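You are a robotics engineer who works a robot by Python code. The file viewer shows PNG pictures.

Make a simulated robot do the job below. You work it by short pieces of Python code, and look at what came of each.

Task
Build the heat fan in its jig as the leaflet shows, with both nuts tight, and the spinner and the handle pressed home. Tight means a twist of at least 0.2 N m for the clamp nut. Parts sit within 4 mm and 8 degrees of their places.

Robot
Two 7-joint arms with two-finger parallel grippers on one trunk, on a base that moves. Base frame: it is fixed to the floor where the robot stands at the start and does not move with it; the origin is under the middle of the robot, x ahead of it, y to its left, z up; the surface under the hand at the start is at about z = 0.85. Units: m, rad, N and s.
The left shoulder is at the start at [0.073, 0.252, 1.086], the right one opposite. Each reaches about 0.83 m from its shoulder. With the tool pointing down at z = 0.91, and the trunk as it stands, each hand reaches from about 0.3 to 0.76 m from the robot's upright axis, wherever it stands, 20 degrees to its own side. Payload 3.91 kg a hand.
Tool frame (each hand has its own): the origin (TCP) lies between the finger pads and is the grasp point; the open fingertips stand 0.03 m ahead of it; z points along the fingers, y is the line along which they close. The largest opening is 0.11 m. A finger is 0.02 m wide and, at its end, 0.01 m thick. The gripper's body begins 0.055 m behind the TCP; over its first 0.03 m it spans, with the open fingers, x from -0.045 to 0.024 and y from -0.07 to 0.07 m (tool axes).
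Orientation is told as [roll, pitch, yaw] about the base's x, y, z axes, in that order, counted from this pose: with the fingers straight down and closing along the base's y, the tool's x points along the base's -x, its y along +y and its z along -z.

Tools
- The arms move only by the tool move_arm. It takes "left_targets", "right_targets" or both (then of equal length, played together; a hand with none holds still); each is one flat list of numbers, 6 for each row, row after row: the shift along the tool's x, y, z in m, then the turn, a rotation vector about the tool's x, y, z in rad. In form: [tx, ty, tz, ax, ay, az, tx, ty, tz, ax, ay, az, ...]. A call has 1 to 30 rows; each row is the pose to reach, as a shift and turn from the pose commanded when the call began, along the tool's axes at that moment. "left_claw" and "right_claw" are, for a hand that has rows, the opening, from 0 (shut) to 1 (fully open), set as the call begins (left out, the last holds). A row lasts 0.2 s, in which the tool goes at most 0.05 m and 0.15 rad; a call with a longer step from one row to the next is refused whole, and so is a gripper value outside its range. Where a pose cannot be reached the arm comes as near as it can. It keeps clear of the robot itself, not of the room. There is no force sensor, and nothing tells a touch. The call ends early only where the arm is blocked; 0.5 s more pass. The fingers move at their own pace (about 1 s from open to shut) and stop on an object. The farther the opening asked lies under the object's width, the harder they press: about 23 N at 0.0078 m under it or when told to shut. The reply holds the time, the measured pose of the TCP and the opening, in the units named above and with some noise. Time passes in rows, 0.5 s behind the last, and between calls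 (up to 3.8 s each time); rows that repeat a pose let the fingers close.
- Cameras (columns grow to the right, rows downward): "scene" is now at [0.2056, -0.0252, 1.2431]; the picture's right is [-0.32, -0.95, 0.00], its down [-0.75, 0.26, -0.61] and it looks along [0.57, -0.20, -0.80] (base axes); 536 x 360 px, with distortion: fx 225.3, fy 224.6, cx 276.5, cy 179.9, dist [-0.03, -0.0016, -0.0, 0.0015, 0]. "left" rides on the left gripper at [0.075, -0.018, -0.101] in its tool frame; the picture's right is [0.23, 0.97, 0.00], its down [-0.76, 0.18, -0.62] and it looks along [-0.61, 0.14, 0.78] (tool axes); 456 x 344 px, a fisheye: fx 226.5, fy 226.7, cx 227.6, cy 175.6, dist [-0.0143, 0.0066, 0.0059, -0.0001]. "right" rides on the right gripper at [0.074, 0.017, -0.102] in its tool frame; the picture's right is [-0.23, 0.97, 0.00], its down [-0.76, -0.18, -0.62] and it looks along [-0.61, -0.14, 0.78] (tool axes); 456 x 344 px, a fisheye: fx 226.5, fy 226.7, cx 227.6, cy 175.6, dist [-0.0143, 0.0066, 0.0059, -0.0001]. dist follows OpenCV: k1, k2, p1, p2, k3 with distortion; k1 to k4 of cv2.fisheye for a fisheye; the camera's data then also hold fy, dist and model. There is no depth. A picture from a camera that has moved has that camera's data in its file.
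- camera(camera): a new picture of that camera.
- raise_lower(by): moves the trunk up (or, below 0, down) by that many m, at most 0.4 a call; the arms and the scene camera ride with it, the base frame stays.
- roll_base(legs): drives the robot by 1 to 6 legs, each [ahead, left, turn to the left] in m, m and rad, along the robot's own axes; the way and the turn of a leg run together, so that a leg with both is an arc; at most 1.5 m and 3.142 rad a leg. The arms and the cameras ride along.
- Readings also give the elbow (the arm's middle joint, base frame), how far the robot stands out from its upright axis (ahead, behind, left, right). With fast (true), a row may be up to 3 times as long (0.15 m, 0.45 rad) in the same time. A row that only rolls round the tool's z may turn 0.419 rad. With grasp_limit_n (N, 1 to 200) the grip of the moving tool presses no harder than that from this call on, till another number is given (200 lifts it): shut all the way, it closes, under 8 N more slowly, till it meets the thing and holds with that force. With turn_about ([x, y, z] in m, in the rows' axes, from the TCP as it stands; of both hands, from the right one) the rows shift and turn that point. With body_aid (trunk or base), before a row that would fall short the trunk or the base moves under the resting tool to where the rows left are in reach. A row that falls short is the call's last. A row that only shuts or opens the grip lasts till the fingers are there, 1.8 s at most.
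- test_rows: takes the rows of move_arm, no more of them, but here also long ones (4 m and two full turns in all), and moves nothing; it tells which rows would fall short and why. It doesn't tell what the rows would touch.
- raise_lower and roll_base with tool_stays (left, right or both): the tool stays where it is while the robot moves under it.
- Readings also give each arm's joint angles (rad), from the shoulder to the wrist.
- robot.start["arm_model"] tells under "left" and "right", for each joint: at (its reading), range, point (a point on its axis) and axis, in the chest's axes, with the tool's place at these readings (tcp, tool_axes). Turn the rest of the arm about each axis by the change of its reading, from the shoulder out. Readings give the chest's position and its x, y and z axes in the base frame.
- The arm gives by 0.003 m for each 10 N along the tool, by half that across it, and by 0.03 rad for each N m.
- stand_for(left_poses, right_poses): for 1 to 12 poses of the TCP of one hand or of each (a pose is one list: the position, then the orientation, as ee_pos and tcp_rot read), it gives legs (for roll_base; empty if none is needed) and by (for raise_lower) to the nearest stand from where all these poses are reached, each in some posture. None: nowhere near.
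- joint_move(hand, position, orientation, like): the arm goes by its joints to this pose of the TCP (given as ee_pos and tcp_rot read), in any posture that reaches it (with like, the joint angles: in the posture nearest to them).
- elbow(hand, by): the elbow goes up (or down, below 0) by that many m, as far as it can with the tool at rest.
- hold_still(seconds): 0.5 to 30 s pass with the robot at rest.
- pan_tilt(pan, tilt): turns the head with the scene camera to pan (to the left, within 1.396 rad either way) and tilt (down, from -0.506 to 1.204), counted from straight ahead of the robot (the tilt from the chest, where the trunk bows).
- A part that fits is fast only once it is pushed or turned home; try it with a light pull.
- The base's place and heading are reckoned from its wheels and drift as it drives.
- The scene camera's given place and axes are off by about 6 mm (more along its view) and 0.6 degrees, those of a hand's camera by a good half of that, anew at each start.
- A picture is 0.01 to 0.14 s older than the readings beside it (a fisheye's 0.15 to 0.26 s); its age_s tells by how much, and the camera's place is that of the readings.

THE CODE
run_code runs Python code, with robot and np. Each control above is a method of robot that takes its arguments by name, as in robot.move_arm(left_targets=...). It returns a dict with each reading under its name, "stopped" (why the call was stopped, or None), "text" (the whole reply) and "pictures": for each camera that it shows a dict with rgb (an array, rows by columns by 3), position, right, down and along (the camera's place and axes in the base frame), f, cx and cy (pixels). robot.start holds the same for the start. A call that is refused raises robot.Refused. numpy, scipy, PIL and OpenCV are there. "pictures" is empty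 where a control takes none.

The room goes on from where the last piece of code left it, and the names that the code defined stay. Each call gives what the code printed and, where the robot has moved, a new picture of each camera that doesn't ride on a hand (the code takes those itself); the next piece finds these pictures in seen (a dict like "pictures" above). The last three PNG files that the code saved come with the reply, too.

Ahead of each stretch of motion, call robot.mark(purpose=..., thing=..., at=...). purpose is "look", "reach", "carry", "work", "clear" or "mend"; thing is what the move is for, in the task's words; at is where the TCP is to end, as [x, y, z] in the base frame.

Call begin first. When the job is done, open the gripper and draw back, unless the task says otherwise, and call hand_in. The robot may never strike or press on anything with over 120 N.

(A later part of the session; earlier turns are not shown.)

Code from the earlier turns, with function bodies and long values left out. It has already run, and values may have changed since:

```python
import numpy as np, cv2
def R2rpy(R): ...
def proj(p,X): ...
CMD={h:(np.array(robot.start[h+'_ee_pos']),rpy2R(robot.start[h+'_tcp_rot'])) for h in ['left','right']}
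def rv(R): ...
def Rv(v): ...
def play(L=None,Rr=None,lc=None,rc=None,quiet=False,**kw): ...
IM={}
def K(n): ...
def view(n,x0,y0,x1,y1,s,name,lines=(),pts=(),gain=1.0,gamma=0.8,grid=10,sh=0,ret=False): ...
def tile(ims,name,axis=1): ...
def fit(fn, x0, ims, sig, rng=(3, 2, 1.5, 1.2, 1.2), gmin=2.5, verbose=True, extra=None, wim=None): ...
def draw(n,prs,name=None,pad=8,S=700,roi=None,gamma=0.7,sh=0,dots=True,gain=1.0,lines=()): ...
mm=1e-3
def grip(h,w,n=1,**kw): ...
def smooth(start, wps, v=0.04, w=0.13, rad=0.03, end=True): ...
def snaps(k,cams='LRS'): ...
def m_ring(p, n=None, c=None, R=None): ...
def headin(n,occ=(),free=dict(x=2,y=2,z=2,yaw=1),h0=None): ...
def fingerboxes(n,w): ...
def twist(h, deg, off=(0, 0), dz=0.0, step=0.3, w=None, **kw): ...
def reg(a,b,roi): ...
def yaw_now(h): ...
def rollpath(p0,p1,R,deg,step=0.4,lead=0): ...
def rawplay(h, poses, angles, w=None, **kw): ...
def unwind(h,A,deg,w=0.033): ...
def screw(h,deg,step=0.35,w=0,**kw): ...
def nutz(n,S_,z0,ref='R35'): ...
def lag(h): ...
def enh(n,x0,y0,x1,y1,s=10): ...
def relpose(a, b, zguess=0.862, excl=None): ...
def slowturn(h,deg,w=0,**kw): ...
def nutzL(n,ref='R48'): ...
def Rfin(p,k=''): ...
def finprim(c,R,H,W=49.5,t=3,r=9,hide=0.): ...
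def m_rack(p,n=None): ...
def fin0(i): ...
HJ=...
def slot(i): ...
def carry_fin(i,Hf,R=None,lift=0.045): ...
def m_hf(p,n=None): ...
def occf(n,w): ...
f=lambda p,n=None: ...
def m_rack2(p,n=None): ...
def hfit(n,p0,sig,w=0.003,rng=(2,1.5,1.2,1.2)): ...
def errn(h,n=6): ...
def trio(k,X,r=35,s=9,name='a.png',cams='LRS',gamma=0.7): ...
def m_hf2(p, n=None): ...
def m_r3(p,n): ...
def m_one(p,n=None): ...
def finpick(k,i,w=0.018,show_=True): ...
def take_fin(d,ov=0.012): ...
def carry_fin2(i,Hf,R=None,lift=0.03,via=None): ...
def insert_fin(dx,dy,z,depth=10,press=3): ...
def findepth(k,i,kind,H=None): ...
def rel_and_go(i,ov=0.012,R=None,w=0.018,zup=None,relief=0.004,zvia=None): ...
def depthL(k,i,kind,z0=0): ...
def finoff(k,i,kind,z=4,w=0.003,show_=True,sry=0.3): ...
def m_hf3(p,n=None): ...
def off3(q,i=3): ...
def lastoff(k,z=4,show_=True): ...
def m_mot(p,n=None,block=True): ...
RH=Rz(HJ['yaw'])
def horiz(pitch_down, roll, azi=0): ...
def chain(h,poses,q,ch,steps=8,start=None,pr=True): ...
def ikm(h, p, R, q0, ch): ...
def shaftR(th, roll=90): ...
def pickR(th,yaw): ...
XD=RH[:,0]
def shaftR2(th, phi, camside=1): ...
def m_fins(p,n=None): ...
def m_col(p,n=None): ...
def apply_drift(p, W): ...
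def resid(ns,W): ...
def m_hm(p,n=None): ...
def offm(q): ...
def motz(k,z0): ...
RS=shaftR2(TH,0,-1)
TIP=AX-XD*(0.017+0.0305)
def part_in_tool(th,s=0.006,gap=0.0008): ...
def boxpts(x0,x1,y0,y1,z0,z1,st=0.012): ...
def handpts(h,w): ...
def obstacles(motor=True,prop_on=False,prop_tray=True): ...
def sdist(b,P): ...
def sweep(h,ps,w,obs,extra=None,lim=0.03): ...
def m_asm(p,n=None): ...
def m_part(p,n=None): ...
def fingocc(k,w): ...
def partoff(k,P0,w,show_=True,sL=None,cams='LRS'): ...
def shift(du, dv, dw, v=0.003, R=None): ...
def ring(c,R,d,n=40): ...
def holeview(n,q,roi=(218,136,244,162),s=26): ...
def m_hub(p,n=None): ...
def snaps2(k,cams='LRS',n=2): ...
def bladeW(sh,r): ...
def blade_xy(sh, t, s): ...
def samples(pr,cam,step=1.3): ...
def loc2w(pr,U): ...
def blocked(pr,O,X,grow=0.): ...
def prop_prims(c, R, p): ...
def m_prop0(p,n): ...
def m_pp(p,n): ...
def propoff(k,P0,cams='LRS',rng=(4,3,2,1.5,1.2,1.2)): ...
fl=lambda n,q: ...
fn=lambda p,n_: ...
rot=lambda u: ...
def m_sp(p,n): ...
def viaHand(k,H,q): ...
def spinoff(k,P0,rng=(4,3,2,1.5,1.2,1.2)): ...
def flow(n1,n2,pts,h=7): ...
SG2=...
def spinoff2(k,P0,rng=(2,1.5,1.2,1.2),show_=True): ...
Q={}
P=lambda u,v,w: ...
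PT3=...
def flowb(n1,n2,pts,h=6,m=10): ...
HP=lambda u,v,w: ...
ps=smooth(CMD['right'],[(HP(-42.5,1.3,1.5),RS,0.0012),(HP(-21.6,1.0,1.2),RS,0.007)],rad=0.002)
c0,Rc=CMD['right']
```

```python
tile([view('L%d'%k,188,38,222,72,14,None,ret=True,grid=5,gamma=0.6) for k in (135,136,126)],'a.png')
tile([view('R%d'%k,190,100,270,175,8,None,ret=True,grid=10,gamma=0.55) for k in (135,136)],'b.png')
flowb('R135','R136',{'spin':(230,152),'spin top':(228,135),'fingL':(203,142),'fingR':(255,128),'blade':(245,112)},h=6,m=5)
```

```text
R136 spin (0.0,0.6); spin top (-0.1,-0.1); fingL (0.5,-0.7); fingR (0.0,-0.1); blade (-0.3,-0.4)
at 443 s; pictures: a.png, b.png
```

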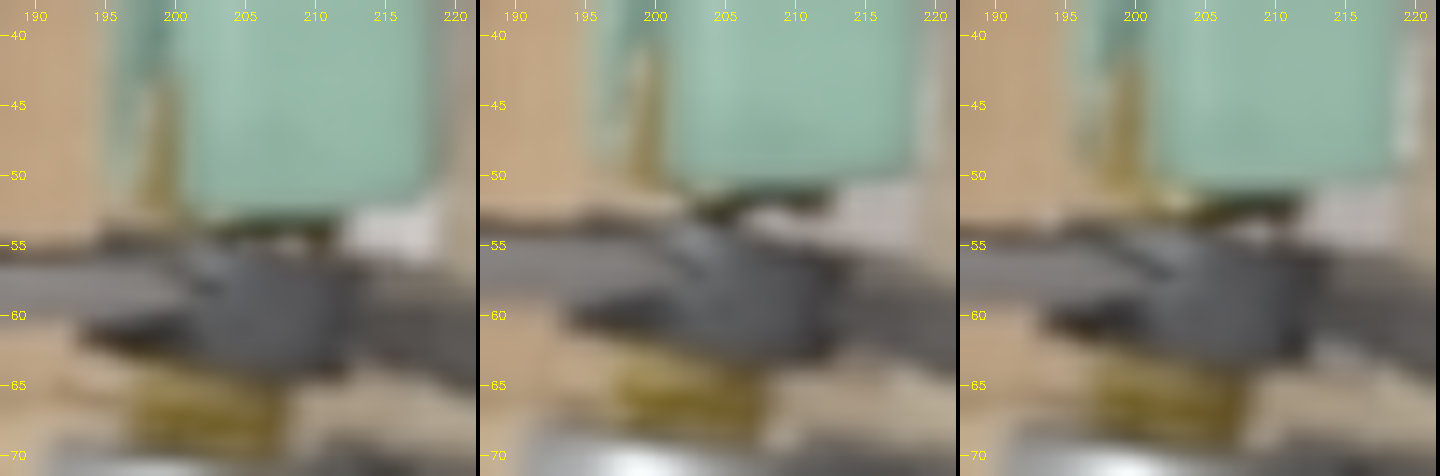

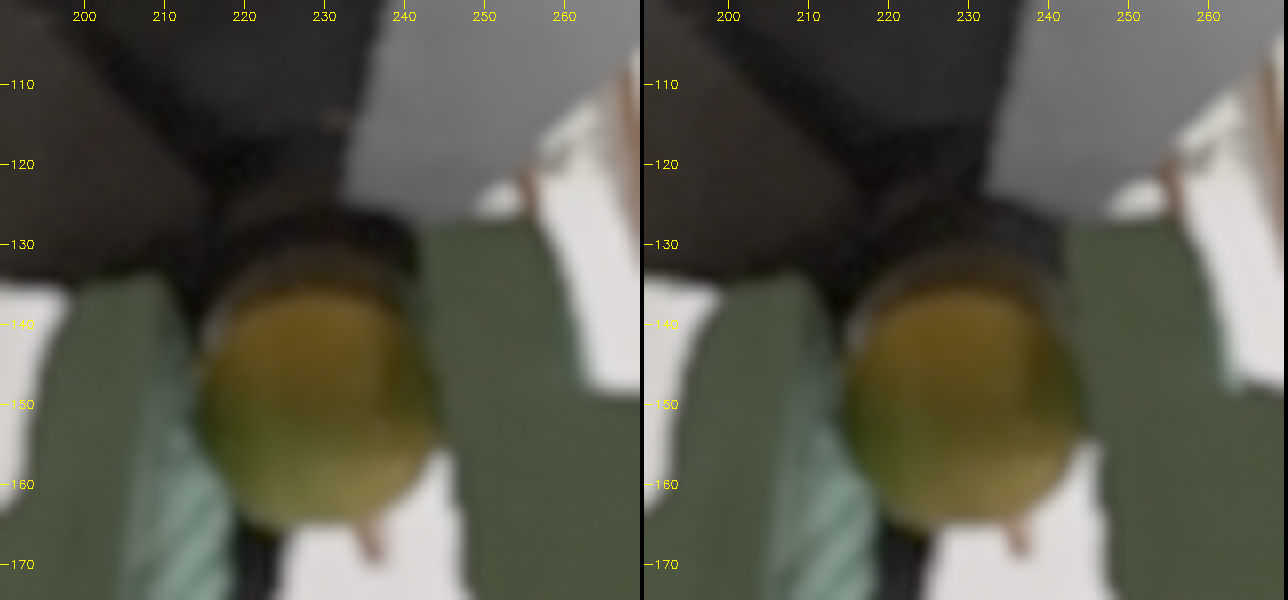

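```python
robot.mark(purpose='clear',thing='spinner',at=list(CMD['right'][0]))
grip('right',0.030,n=2)
snaps(137,'LR')
for k in (135,136,137):
    t,R=IM['R%d'%k]['tcp']; print(k,np.round(RH.T@(t-TIP)*1e3,1),end=' '); flowb('L133','L%d'%k,PT3)
flowb('L135','L137',{'finger':(210,27)})
tile([view('L%d'%k,188,38,222,72,14,None,ret=True,grid=5,gamma=0.6) for k in (134,136,137)],'a.png')
tile([view('R%d'%k,190,100,270,175,8,None,ret=True,grid=10,gamma=0.55) for k in (134,137)],'b.png')
```

```text
right t 443.5 pos [ 0.2816 -0.063   0.9893] err mm [ 0.7 -2.2  0.4] rot err [ 0.0008 -0.0008  0.0008] open 0.0302 q [2.599, 0.003, -2.314, 2.257, -2.553, 1.782, -0.579] 
135 [-20.8   0.3   2.1] L135 fin top (-0.2,0.0); motor (-0.4,0.3); boss (-0.2,-0.1); nut (-0.1,0.2); ledge (-0.2,-0.1); hub (-0.3,-0.2); sleeve foot (-0.2,0.1); jig screw (-0.2,0.0)
136 [-24.4  -1.2   2. ] L136 fin top (-0.5,-0.4); motor (-0.7,-0.5); boss (-0.2,-1.0); nut (-0.1,1.1); ledge (-0.3,-0.4); hub (-0.1,-1.1); sleeve foot (-0.2,-0.1); jig screw (-0.3,-0.3)
137 [-23.7  -1.1   1.6] L137 fin top (-0.3,-0.1); motor (-0.3,-0.2); boss (-0.1,-0.4); nut (0.0,0.0); ledge (-0.2,0.0); hub (0.0,-0.3); sleeve foot (-0.2,0.0); jig screw (-0.2,0.0)
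L137 finger (1.6,-2.8)
at 444 s; pictures: scene, a.png, b.png
```

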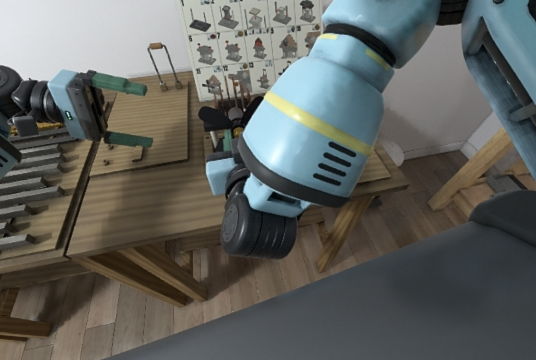

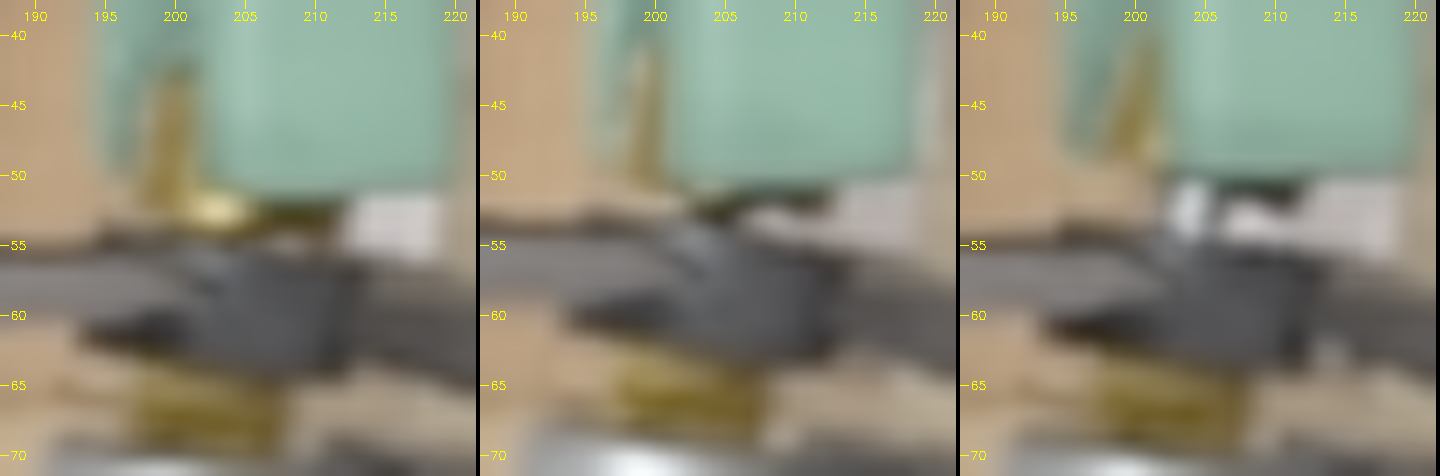

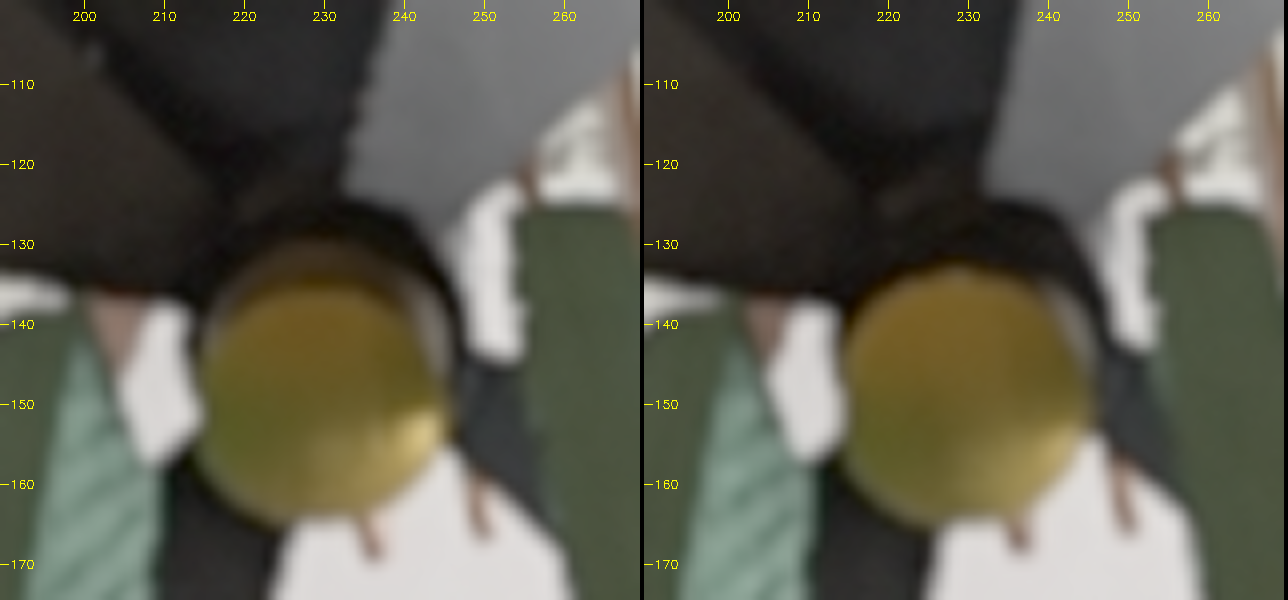

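```python
import os,glob
print(os.getcwd()); print(sorted(os.listdir('.'))[:80])
C=np.array([0.70,-0.17,1.0])
o=[]
for k in IM:
    try:
        p=K(k); uv=proj(p,C)[0]; d=np.linalg.norm(C-p['position']); H,W=p['rgb'].shape[:2]
        if (C-p['position'])@p['along']>0 and 30<uv[0]<W-30 and 30<uv[1]<H-30: o.append((round(d,3),k,np.round(uv)))
    except Exception as e: pass
print(sorted(o,key=lambda a:a[0])[:25])
```

```text
/workdir/runs/start0
['.link', '.mark', '.new', '.shown', 'a.png', 'b.png', 'c.png', 'left.png', 'm93.png', 'now.json', 'pics', 'printed.txt', 'right.png', 'scene.png']
[(np.float64(0.222), 'R1', array([229.,  91.])), (np.float64(0.242), 'R64', array([332., 305.])), (np.float64(0.251), 'R81', array([363., 295.])), (np.float64(0.263), 'R58', array([396., 295.])), (np.float64(0.286), 'R92', array([316., 311.])), (np.float64(0.287), 'R68', array([411., 265.])), (np.float64(0.365), 'L2', array([ 46., 299.])), (np.float64(0.365), 'L3', array([ 46., 299.])), (np.float64(0.365), 'L3b', array([ 45., 300.])), (np.float64(0.373), 'L26', array([143., 311.])), (np.float64(0.38), 'L25', array([146., 298.])), (np.float64(0.383), 'L24', array([147., 290.])), (np.float64(0.385), 'L1', array([ 66., 263.])), (np.float64(0.386), 'L34', array([410., 266.])), (np.float64(0.387), 'L56', array([411., 263.])), (np.float64(0.387), 'L57', array([411., 263.])), (np.float64(0.39), 'L33', array([407., 260.])), (np.float64(0.403), 'R63', array([254., 308.])), (np.float64(0.405), 'R62', array([253., 306.])), (np.float64(0.408), 'R60', array([255., 301.])), (np.float64(0.408), 'R61', array([255., 301.])), (np.float64(0.412), 'R67', array([246., 297.])), (np.float64(0.415), 'L16', array([271., 274.])), (np.float64(0.417), 'R66', array([245., 290.])), (np.float64(0.417), 'R80', array([215.,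 309.]))]
at 444 s; pictures: none, as the robot has not moved
```

```python
view('R1',0,0,456,344,4,'b.png',grid=20)
snaps(138,'LRS')
P0=dict(Q[125],u=-7,w=-0.5,sry=-12)
print(SG2)
SG3=dict(SG2,sry=10,srz=5,u=3,w=2)
q=fit(m_sp,P0,['L138','R138'],SG3,rng=(2,1.5,1.2,1.2))
tile([draw('L138',m_sp(q,'L138'),None,S=740,roi=(180,30,240,104)),draw('R138',m_sp(q,'R138'),None,S=740,roi=(195,100,265,175),gamma=0.5)],'a.png')
```

```text
{'u': 3, 'v': 3, 'w': 3, 'pry': 1, 'prz': 1, 'ang': 5, 'hu': 1, 'xL': 1.5, 'zL': 1.5, 'xR': 1, 'yR': 1.5, 'zR': 1.5, 'xS': 1, 'yS': 1, 'mry': 2, 'mrz': 2, 'mox': 0.7, 'moy': 0.4, 'moz': 0.5}
mox=47.51(0.14) moy=-0.62(0.20) moz=38.90(0.17) mry=0.18(0.36) mrz=-0.88(0.41) u=-7.30(0.15) v=0.02(0.14) w=1.82(0.17) pry=0.19(0.37) prz=0.08(0.43) ang=49.48(0.08) xL=0.71(0.07) xR=-0.96(0.25) xS=-1.43(1.00) yR=-0.61(0.09) yS=0.06(1.00) zL=-0.09(0.07) zR=-0.54(0.08) hu=20.60(0.14) sry=-17.67(0.67) srz=-1.38(0.63) | n 1602 med 0.37
at 444 s; pictures: b.png, a.png
```

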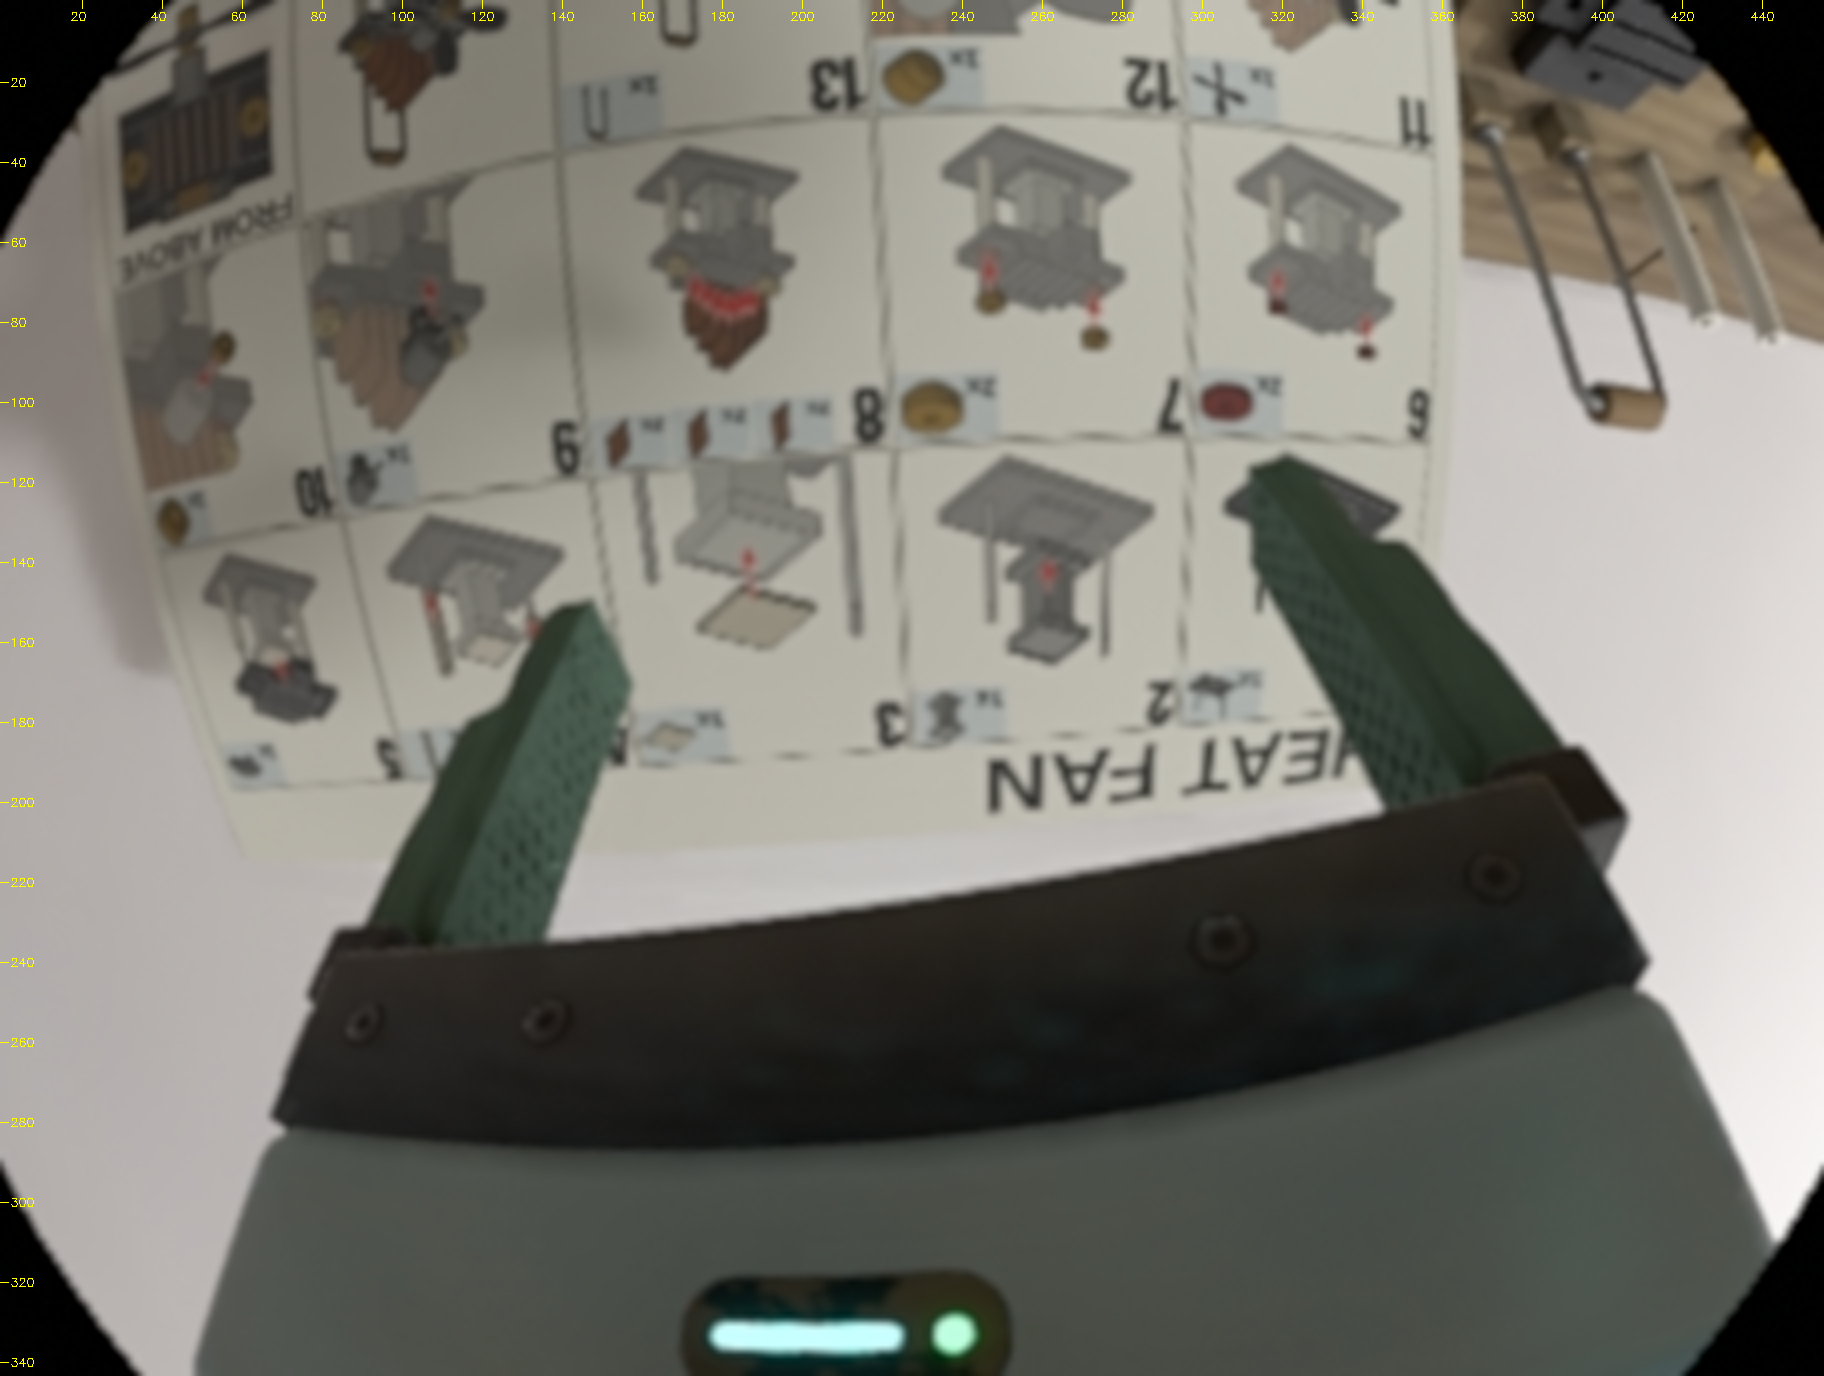

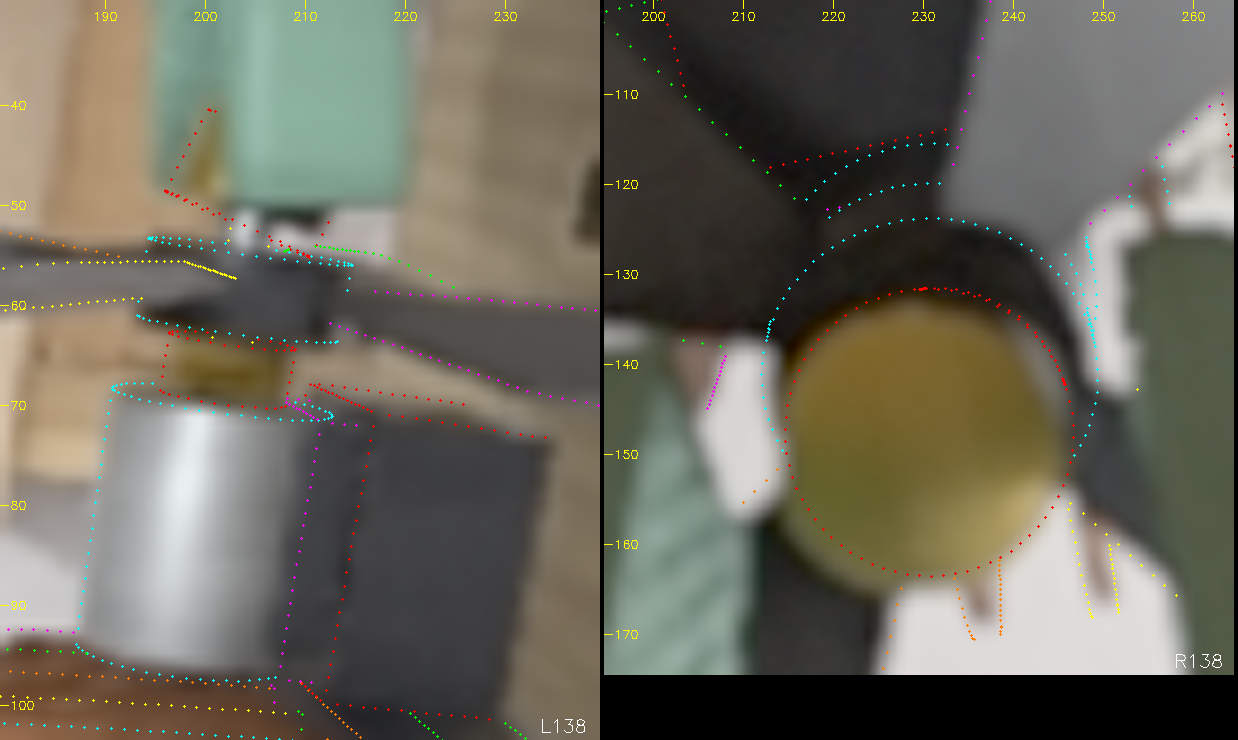

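```python
g=globals()
names=[k for k,v in g.items() if isinstance(v,dict) and not k.startswith('_') and k not in('IM','seen','Q','LAST','CMD','g')]
for k in names[-45:]:
    v=g[k]
    try:
        d={a:round(float(b),1) for a,b in v.items() if a not in HJ and not a.startswith('d') }
        if len(d)<26: print(k,d)
        else: print(k,list(d.items())[-16:])
    except Exception as e: print(k,list(v.keys())[:10])
ks=[k for k in range(92,119) if 'L%d'%k in IM]
print(ks)
ims=[view('L%d'%k,180,30,230,100,4,None,ret=True,grid=0,gamma=0.7) for k in ks]
for im,k in zip(ims,ks): cv2.putText(im,str(k),(2,14),0,0.5,(255,255,0),1)
tile([tile(ims[i:i+9],None) for i in range(0,len(ims),9)],'a.png',axis=0)
```

```text
rack [('x3', 532.5), ('y3', -290.5), ('yaw3', -5.1), ('rx3', 0.3), ('x4', 527.6), ('y4', -323.9), ('yaw4', -6.1), ('rx4', 0.3), ('x5', 526.0), ('y5', -361.5), ('yaw5', -5.5), ('rx5', 0.1), ('x6', 519.9), ('y6', -394.0), ('yaw6', -5.9), ('rx6', -0.1)]
HF {'s': 0.0, 'm': 0.1, 't': 0.1}
r2 [('x3', 535.1), ('y3', -291.2), ('yaw3', -5.1), ('rx3', 0.3), ('x4', 527.3), ('y4', -323.7), ('yaw4', -6.1), ('rx4', 0.3), ('x5', 525.5), ('y5', -361.8), ('yaw5', -5.5), ('rx5', 0.1), ('x6', 521.9), ('y6', -396.0), ('yaw6', -5.9), ('rx6', -0.1)]
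PLACED [0, 1, 2, 5, 4, 3]
pf {'fx': 395.5, 'fy': -112.3, 'fz': 974.6, 'fyaw': -6.4, 'frx': 0.0, 'fry': 0.0, 'fH': 48.5, 'fW': 49.3, 'ft': 2.8}
qL {'cx': 352.6, 'cy': -69.8, 'cz': 1016.5, 'myaw': -6.3, 'mry': -0.3, 'D': 28.1, 'Lm': 33.5, 'Ls': 31.0, 'fl': 33.1, 'fw': 22.0, 'fh': 15.9, 'fh0': 10.0, 'pw': 14.4, 'pl': 19.4, 'po': -0.2}
qR {'cx': 352.2, 'cy': -69.8, 'cz': 1017.8, 'myaw': -6.3, 'mry': -0.3, 'D': 28.1, 'Lm': 33.5, 'Ls': 31.0, 'fl': 33.1, 'fw': 22.0, 'fh': 15.9, 'fh0': 10.0, 'pw': 14.4, 'pl': 19.4, 'po': -0.2}
qS {'cx': 349.2, 'cy': -69.3, 'cz': 1017.3, 'myaw': -6.3, 'mry': -0.3, 'D': 28.1, 'Lm': 33.5, 'Ls': 31.0, 'fl': 33.1, 'fw': 22.0, 'fh': 15.9, 'fh0': 10.0, 'pw': 14.4, 'pl': 19.4, 'po': -0.2}
rk {'x1': 540.1, 'y1': -220.9, 't': 2.8, 'r': 9.0, 'H1': 59.7, 'H2': 62.0, 'H3': 46.6, 'H4': 75.3, 'H5': 44.1, 'H6': 77.9}
p0 {'fx': 396.0, 'fy': -110.5, 'fz': 956.6, 'fyaw': -6.4, 'frx': 0.0, 'fry': 0.0, 'fH': 48.0, 'fW': 49.3, 'ft': 3.0}
res ['L', 'R']
sig {'fy': 2.0, 'fx': 2.0, 'fyaw': 2.0}
q0 {'cx': 352.7, 'cy': -69.8, 'cz': 1016.0, 'myaw': -6.3, 'mry': 0.0, 'D': 28.0, 'Lm': 34.0, 'Ls': 30.5, 'fl': 34.0, 'fw': 22.0, 'fh': 16.5, 'fh0': 10.0, 'pw': 14.0, 'pl': 18.0, 'po': 0.0}
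r1 {'x1': 539.1, 'y1': -220.5, 't': 3.0, 'r': 9.0, 'H1': 64.1, 'H2': 62.4, 'H3': 48.0, 'H4': 78.5, 'H5': 48.0, 'H6': 78.1}
pm1 {'mz': 899.8, 'myaw': -6.8, 'D': 27.9, 'Lm': 34.5, 'Ls': 28.5, 'fl': 34.7, 'fw': 22.0, 'fh': 18.1, 'fh0': 10.0, 'bw': 33.5, 'bw2': 30.8}
qf {}
spi {'D': 19.2, 'h': 12.3}
pm2 {'mz': 898.6, 'myaw': -7.4, 'D': 27.6, 'Lm': 34.3, 'Ls': 30.1, 'fl': 34.4, 'fw': 22.9, 'fh': 16.8, 'fh0': 10.0, 'bw': 33.5, 'bw2': 32.1}
pm3 {'mz': 898.6, 'myaw': -6.9, 'D': 26.0, 'Lm': 34.8, 'Ls': 30.1, 'fl': 34.4, 'fw': 22.9, 'fh': 16.8, 'fh0': 10.0, 'bw': 33.5, 'bw2': 32.1}
q1 {'cx': 352.6, 'cy': -69.8, 'cz': 1017.3, 'myaw': -6.3, 'mry': -0.3, 'D': 28.1, 'Lm': 33.5, 'Ls': 31.0, 'fl': 33.1, 'fw': 22.0, 'fh': 15.9, 'fh0': 10.0, 'pw': 14.4, 'pl': 19.4, 'po': -0.2}
qm {'cx': 351.6, 'cy': -69.8, 'cz': 988.2, 'myaw': -6.3, 'mry': -0.3, 'D': 28.1, 'Lm': 33.5, 'Ls': 31.0, 'fl': 33.1, 'fw': 22.0, 'fh': 15.9, 'fh0': 10.0, 'pw': 14.4, 'pl': 19.4, 'po': -0.2}
qmR {'cx': 353.0, 'cy': -70.1, 'cz': 986.5, 'myaw': -5.6, 'mry': -0.3, 'D': 28.1, 'Lm': 33.5, 'Ls': 31.0, 'fl': 33.1, 'fw': 22.0, 'fh': 15.9, 'fh0': 10.0, 'pw': 14.4, 'pl': 19.4, 'po': -0.2}
qc {'D': 16.1, 'h': 5.7}
A0 {'mox': 48.2, 'moy': 0.0, 'moz': 40.3, 'mry': 0.0, 'mrz': 0.0, 'D': 28.0, 'Lm': 34.0, 'Ls': 30.5, 'fl': 34.0, 'fw': 22.0, 'fh': 16.0, 'fh0': 10.0}
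A1 {'mox': 47.9, 'moy': 0.0, 'moz': 39.5, 'mry': 0.4, 'mrz': -0.4, 'D': 28.0, 'Lm': 34.0, 'Ls': 30.5, 'fl': 34.0, 'fw': 22.0, 'fh': 16.0, 'fh0': 10.0}
PC {'mox': 47.9, 'moy': 0.0, 'moz': 39.5, 'mry': 0.4, 'mrz': -0.4, 'D': 28.0, 'Lm': 34.0, 'Ls': 30.5, 'fl': 34.0, 'fw': 22.0, 'fh': 16.0, 'fh0': 10.0, 'u': -30.0, 'v': 0.0, 'w': 0.0, 'pry': 0.0, 'prz': 0.0, 'pD': 16.0, 'ph': 6.0, 'pd': 6.0}
q100 ['L', 'R', 'S']
hub {'D': 25.6}
hub1 {'D': 25.6}
hub2 {'D': 25.6}
SH {'pz': 883.4, 'hD': 25.6, 'hh': 11.0, 'hd2': 6.2, 'bz': 5.6, 'ang': 38.6, 'beta': 19.0, 'rk': 44.4, 'r3': 63.5, 'R': 77.5, 'w1': 10.9, 'w15': 21.9, 'w2': 30.2, 'w3': 27.7, 'pxR105': 383.9, 'pyR105': -316.4, 'pxR92': 382.6, 'pyR92': -315.8, 'pxR87': 382.3, 'pyR87': -316.3, 'pxR88': 383.1, 'pyR88': -315.9, 'pxS98': 381.6, 'pyS98': -315.1}
sA {'pz': 883.4, 'hD': 25.6, 'hh': 10.3, 'hd2': 4.5, 'bz': 5.6, 'ang': 38.6, 'beta': 19.0, 'rk': 44.4, 'r3': 63.5, 'R': 77.5, 'w1': 10.9, 'w15': 21.9, 'w2': 30.2, 'w3': 27.7, 'pxR105': 383.9, 'pyR105': -316.4, 'pxR92': 382.6, 'pyR92': -315.8, 'pxR87': 382.3, 'pyR87': -316.3, 'pxR88': 383.1, 'pyR88': -315.9, 'pxS98': 381.6, 'pyS98': -315.1}
sB {'pz': 883.4, 'hD': 25.6, 'hh': 10.3, 'hd2': 4.5, 'bz': 5.6, 'ang': 38.6, 'beta': 19.0, 'rk': 44.4, 'r3': 63.4, 'R': 77.5, 'w1': 10.9, 'w15': 21.9, 'w2': 30.2, 'w3': 27.7, 'pxR105': 383.9, 'pyR105': -316.4, 'pxR92': 382.6, 'pyR92': -315.8, 'pxR87': 382.3, 'pyR87': -316.3, 'pxR88': 383.1, 'pyR88': -315.9, 'pxS98': 381.6, 'pyS98': -315.1}
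SGP {'u': 3.0, 'v': 3.0, 'w': 3.0, 'pry': 3.0, 'prz': 3.0, 'ang': 3.0, 'xL': 1.5, 'zL': 1.5, 'xR': 1.0, 'yR': 1.5, 'zR': 1.5, 'xS': 1.0, 'yS': 1.0}
qp [('u', -22.4), ('v', 0.6), ('w', 1.3), ('pry', 1.8), ('prz', 0.1), ('ang', 44.8), ('cu', 30.4), ('xL', -0.3), ('xR', -0.5), ('xS', -1.7), ('yL', 0.0), ('yR', -0.4), ('yS', 0.3), ('zL', 0.1), ('zR', -0.9), ('zS', 0.0)]
qs {'D': 19.4, 'h': 12.3}
PS [('xL', 0.0), ('xR', 0.0), ('xS', 0.0), ('yL', 0.0), ('yR', 0.0), ('yS', 0.0), ('zL', 0.0), ('zR', 0.0), ('zS', 0.0), ('hu', 22.4), ('hv', 0.0), ('hw', -0.4), ('sD', 20.0), ('sh', 12.0), ('sry', 0.0), ('srz', 0.0)]
SGS {'u': 3.0, 'v': 3.0, 'w': 3.0, 'sh': 0.0, 'pry': 2.0, 'prz': 2.0, 'ang': 5.0, 'hu': 1.0, 'xL': 1.5, 'zL': 1.5, 'xR': 1.0, 'yR': 1.5, 'zR': 1.5, 'xS': 1.0, 'yS': 1.0}
qsp [('xL', 1.4), ('xR', -0.6), ('xS', 1.6), ('yL', 0.0), ('yR', -0.6), ('yS', -0.5), ('zL', -0.8), ('zR', -0.3), ('zS', 0.0), ('hu', 22.2), ('hv', 0.0), ('hw', -0.4), ('sD', 20.0), ('sh', 11.6), ('sry', 0.0), ('srz', 0.0)]
PT ['fin top', 'motor', 'boss', 'nut', 'ledge', 'sleeve foot', 'base', 'jig screw', 'jig corner', 'bench']
SG2 {'u': 3.0, 'v': 3.0, 'w': 3.0, 'pry': 1.0, 'prz': 1.0, 'ang': 5.0, 'hu': 1.0, 'xL': 1.5, 'zL': 1.5, 'xR': 1.0, 'yR': 1.5, 'zR': 1.5, 'xS': 1.0, 'yS': 1.0, 'mry': 2.0, 'mrz': 2.0, 'mox': 0.7, 'moy': 0.4, 'moz': 0.5}
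PT2 ['fin top', 'motor', 'boss', 'nut', 'ledge', 'sleeve foot', 'base', 'jig screw', 'jig corner', 'bench']
PT3 ['fin top', 'motor', 'boss', 'nut', 'ledge', 'hub', 'sleeve foot', 'jig screw']
P0 [('xL', 0.5), ('xR', -0.9), ('xS', -1.4), ('yL', 0.0), ('yR', 0.1), ('yS', 0.1), ('zL', -0.8), ('zR', -1.1), ('zS', 0.0), ('hu', 21.1), ('hv', 0.0), ('hw', -0.4), ('sD', 20.0), ('sh', 11.6), ('sry', -12.0), ('srz', 0.0)]
SG3 {'u': 3.0, 'v': 3.0, 'w': 2.0, 'pry': 1.0, 'prz': 1.0, 'ang': 5.0, 'hu': 1.0, 'xL': 1.5, 'zL': 1.5, 'xR': 1.0, 'yR': 1.5, 'zR': 1.5, 'xS': 1.0, 'yS': 1.0, 'mry': 2.0, 'mrz': 2.0, 'mox': 0.7, 'moy': 0.4, 'moz': 0.5, 'sry': 10.0, 'srz': 5.0}
[92, 93, 94, 95, 96, 97, 98, 100, 101, 102, 103, 104, 105, 107, 108, 109, 110, 111, 112, 113, 114, 115, 116, 117, 118]
at 444 s; pictures: a.png
```

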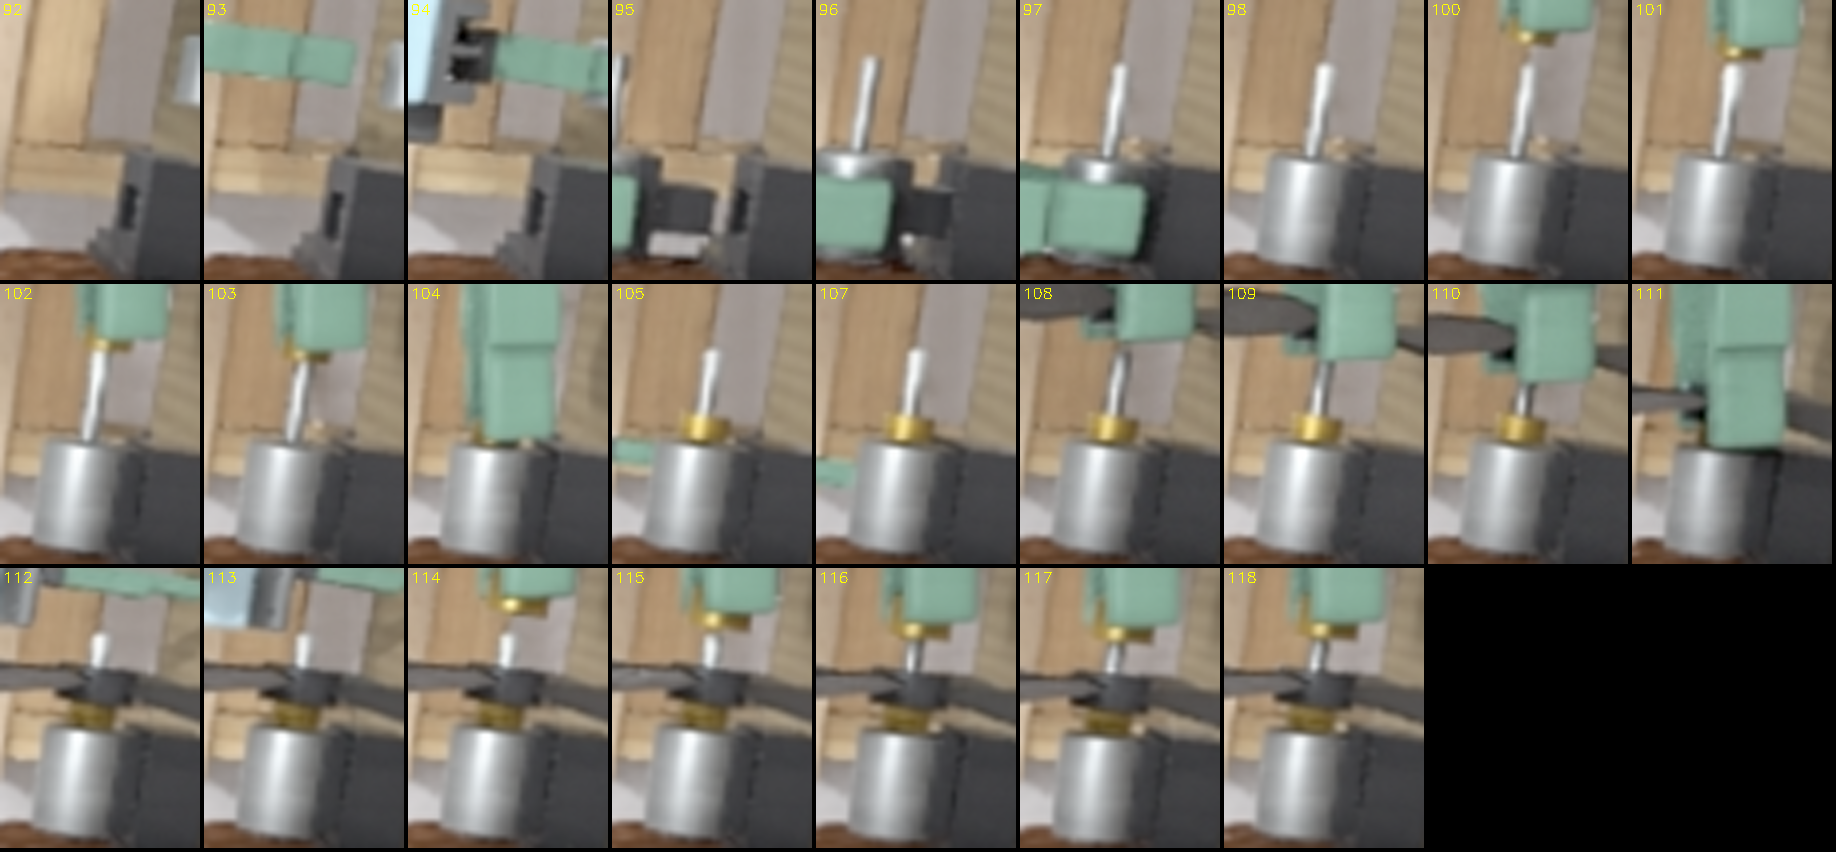

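```python
def strip(n,off=(0,0),half=13,u0=-12,u1=50,s=14):
    # rectified side view along the shaft; u from the shaft's tip toward the motor (mm)
    p=K(n); us=np.arange(u0,u1,1/s); ws=np.arange(-18,18,1/s)
    U,W=np.meshgrid(us,ws[::-1]); X=TIP+U[...,None]*mm*RH[:,0]+W[...,None]*mm*RH[:,2]
    uv=proj(p,X.reshape(-1,3)).reshape(U.shape+(2,))+off
    a=cv2.remap(p['rgb'],uv[...,0].astype(np.float32),uv[...,1].astype(np.float32),cv2.INTER_CUBIC)
    a=(np.clip(a/255.,0,1)**0.6*255).astype(np.uint8).copy()
    for u in range(u0+2,u1,2):
        x=int((u-u0)*s); cv2.line(a,(x,0),(x,8 if u%10 else 16),(255,255,0),1); cv2.line(a,(x,a.shape[0]-8),(x,a.shape[0]),(255,255,0),1)
        if u%10==0: cv2.putText(a,str(u),(x-8,30),0,0.45,(255,255,0),1)
    cv2.putText(a,n,(4,a.shape[0]-14),0,0.6,(255,0,0),2)
    return a
ns=['L98','L105','L112','L130','L132','L133']
ims=[strip(n) for n in ns]
tile([tile(ims[i:i+2],None) for i in (0,2,4)],'a.png',axis=0)
p=K('L105'); print(RH.T@(p['position']-TIP)*1e3)
```

```text
[  2.8918 285.0305  71.4624]
at 444 s; pictures: a.png
```

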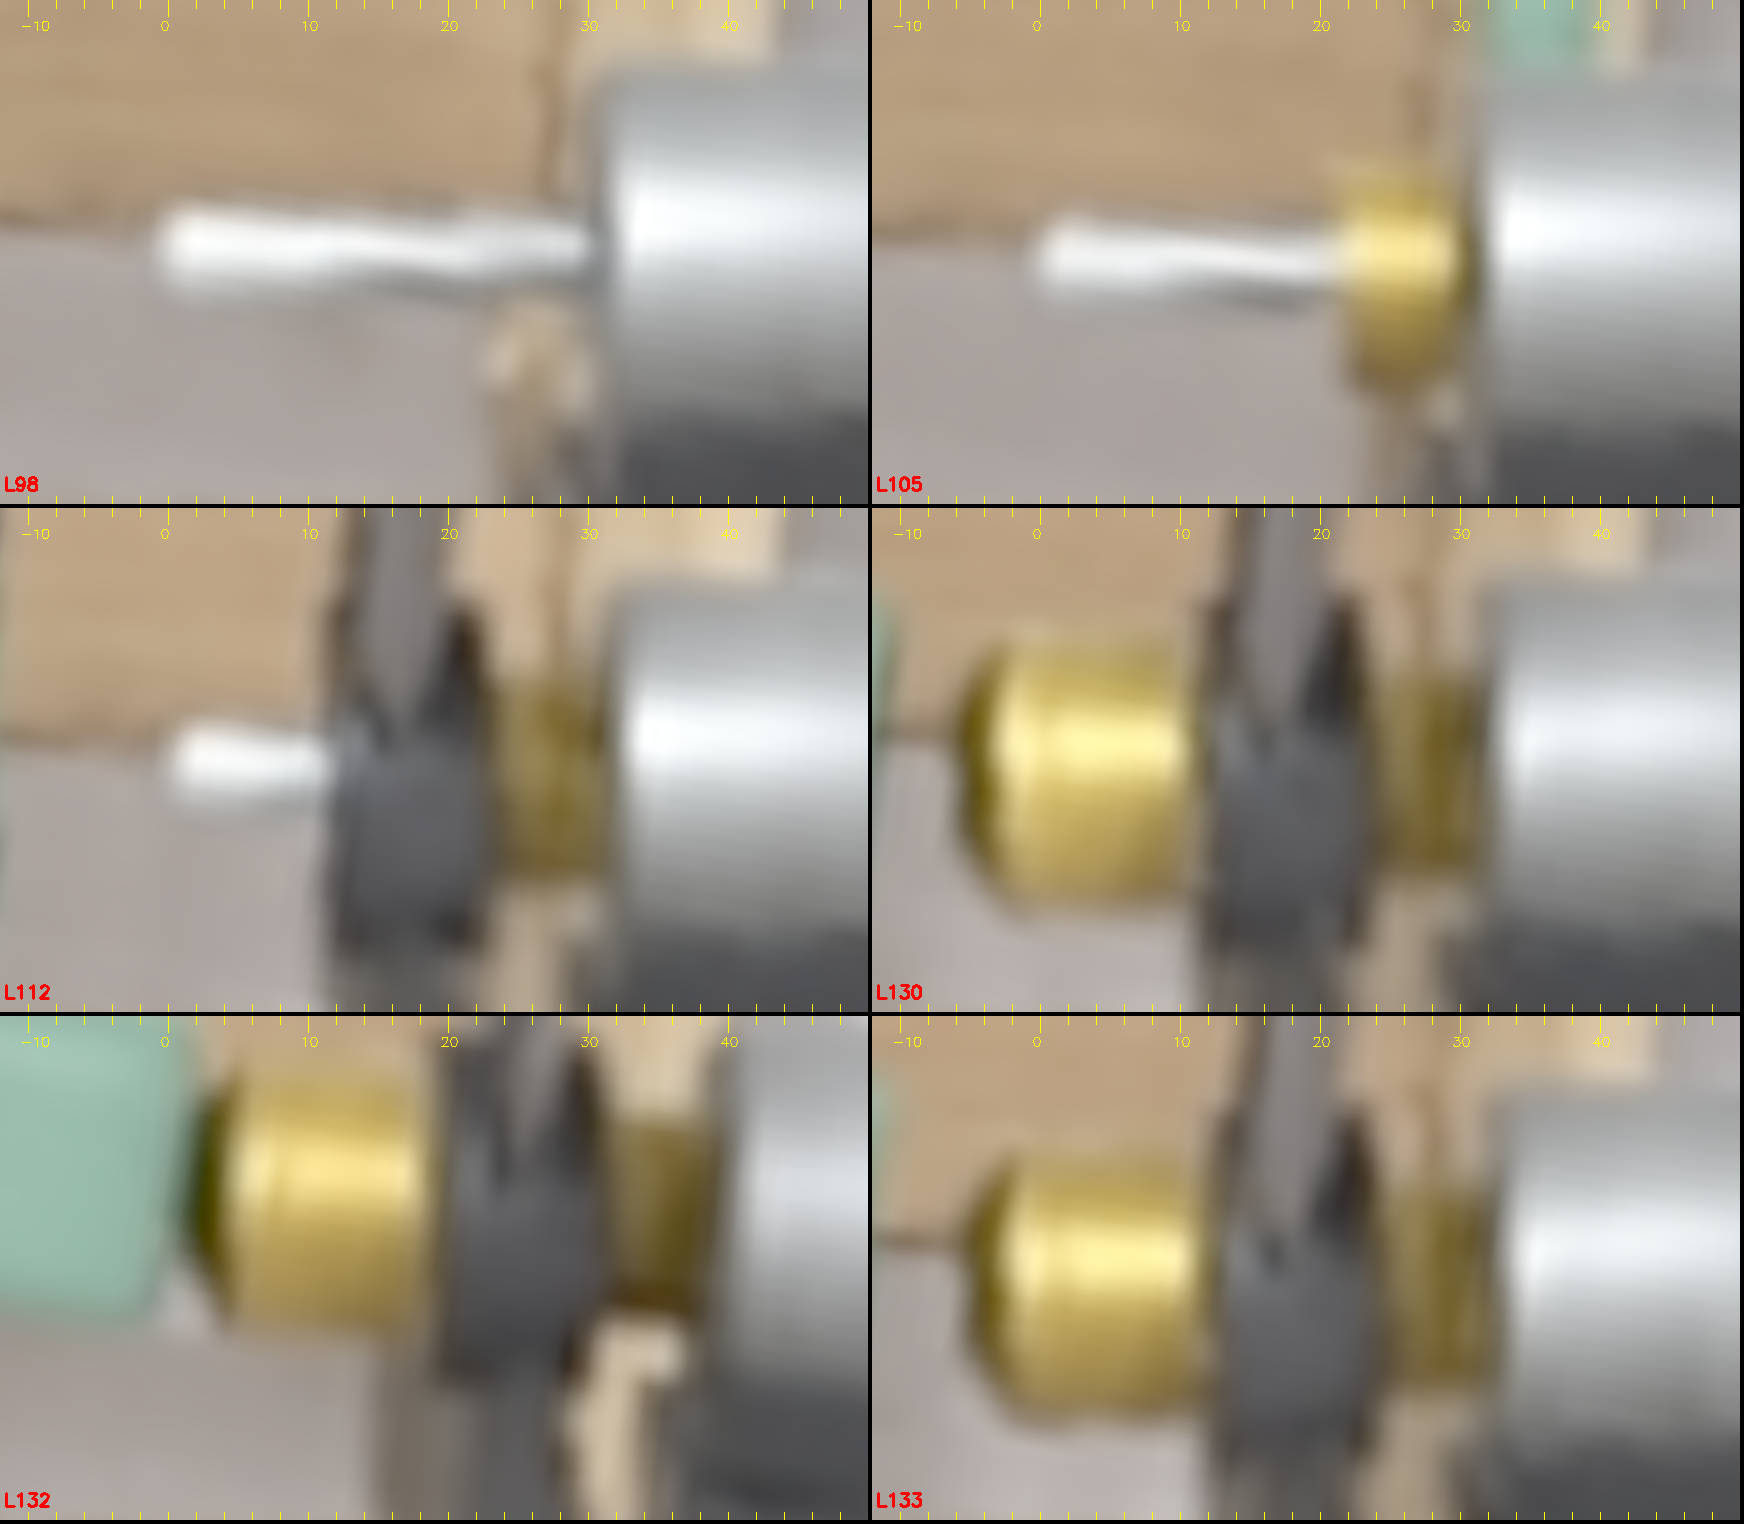

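```python
ims=[strip(n,u0=-22,u1=40) for n in ('L134','L138')]
tile(ims,'a.png')
c0,Rc=CMD['right']; print(np.round(RH.T@(c0-TIP)*1e3,1))
for k in (134,138): print(k,np.round(RH.T@(IM['R%d'%k]['tcp'][0]-TIP)*1e3,1))
```

```text
[-24.6   1.    1.2]
134 [-20.7   0.4   2.1]
138 [-23.7  -1.1   1.6]
at 444 s; pictures: a.png
```

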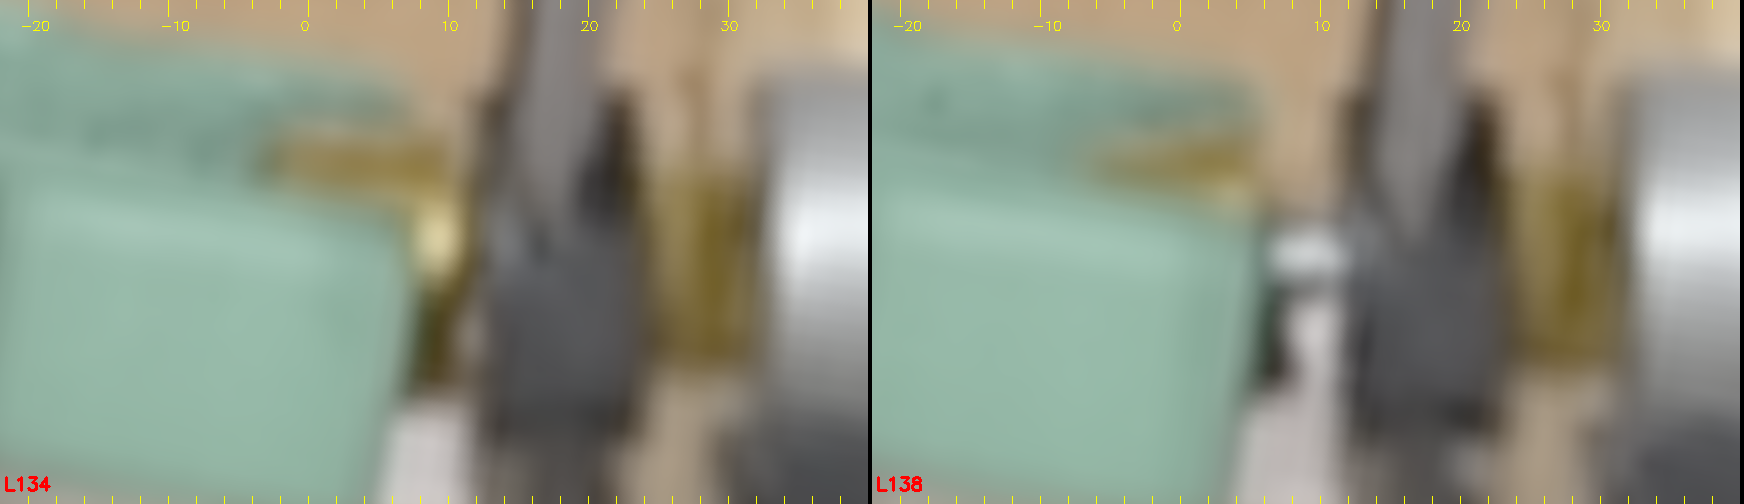

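```python
robot.mark(purpose='mend',thing='spinner',at=list(HP(-20,1.6,3)))
p1=HP(-24.6,1.7,0.9)
play(Rr=[(p1,RS)]*3,rc=0.0145/0.11)
snaps(139,'LR')
piv=HP(3.5,0,0); Rq=Rv(RH[:,1]*np.radians(7))
p2=piv+Rq@(p1-piv); R2=Rq@RS
print(np.round(RH.T@(p2-TIP)*1e3,1),R2[:,2])
tile([strip(n,u0=-22,u1=40) for n in ('L138','L139')],'a.png')
```

```text
right t 444.5 pos [ 0.281  -0.0618  0.9893] err mm [ 0.  -1.7  0.7] rot err [ 0.001   0.0012 -0.0022] open 0.0193 q [2.599, 0.0, -2.311, 2.255, -2.552, 1.784, -0.579] 
[-24.3   1.7   4.3] [ 0.9504 -0.1057 -0.2924]
at 445 s; pictures: scene, a.png
```

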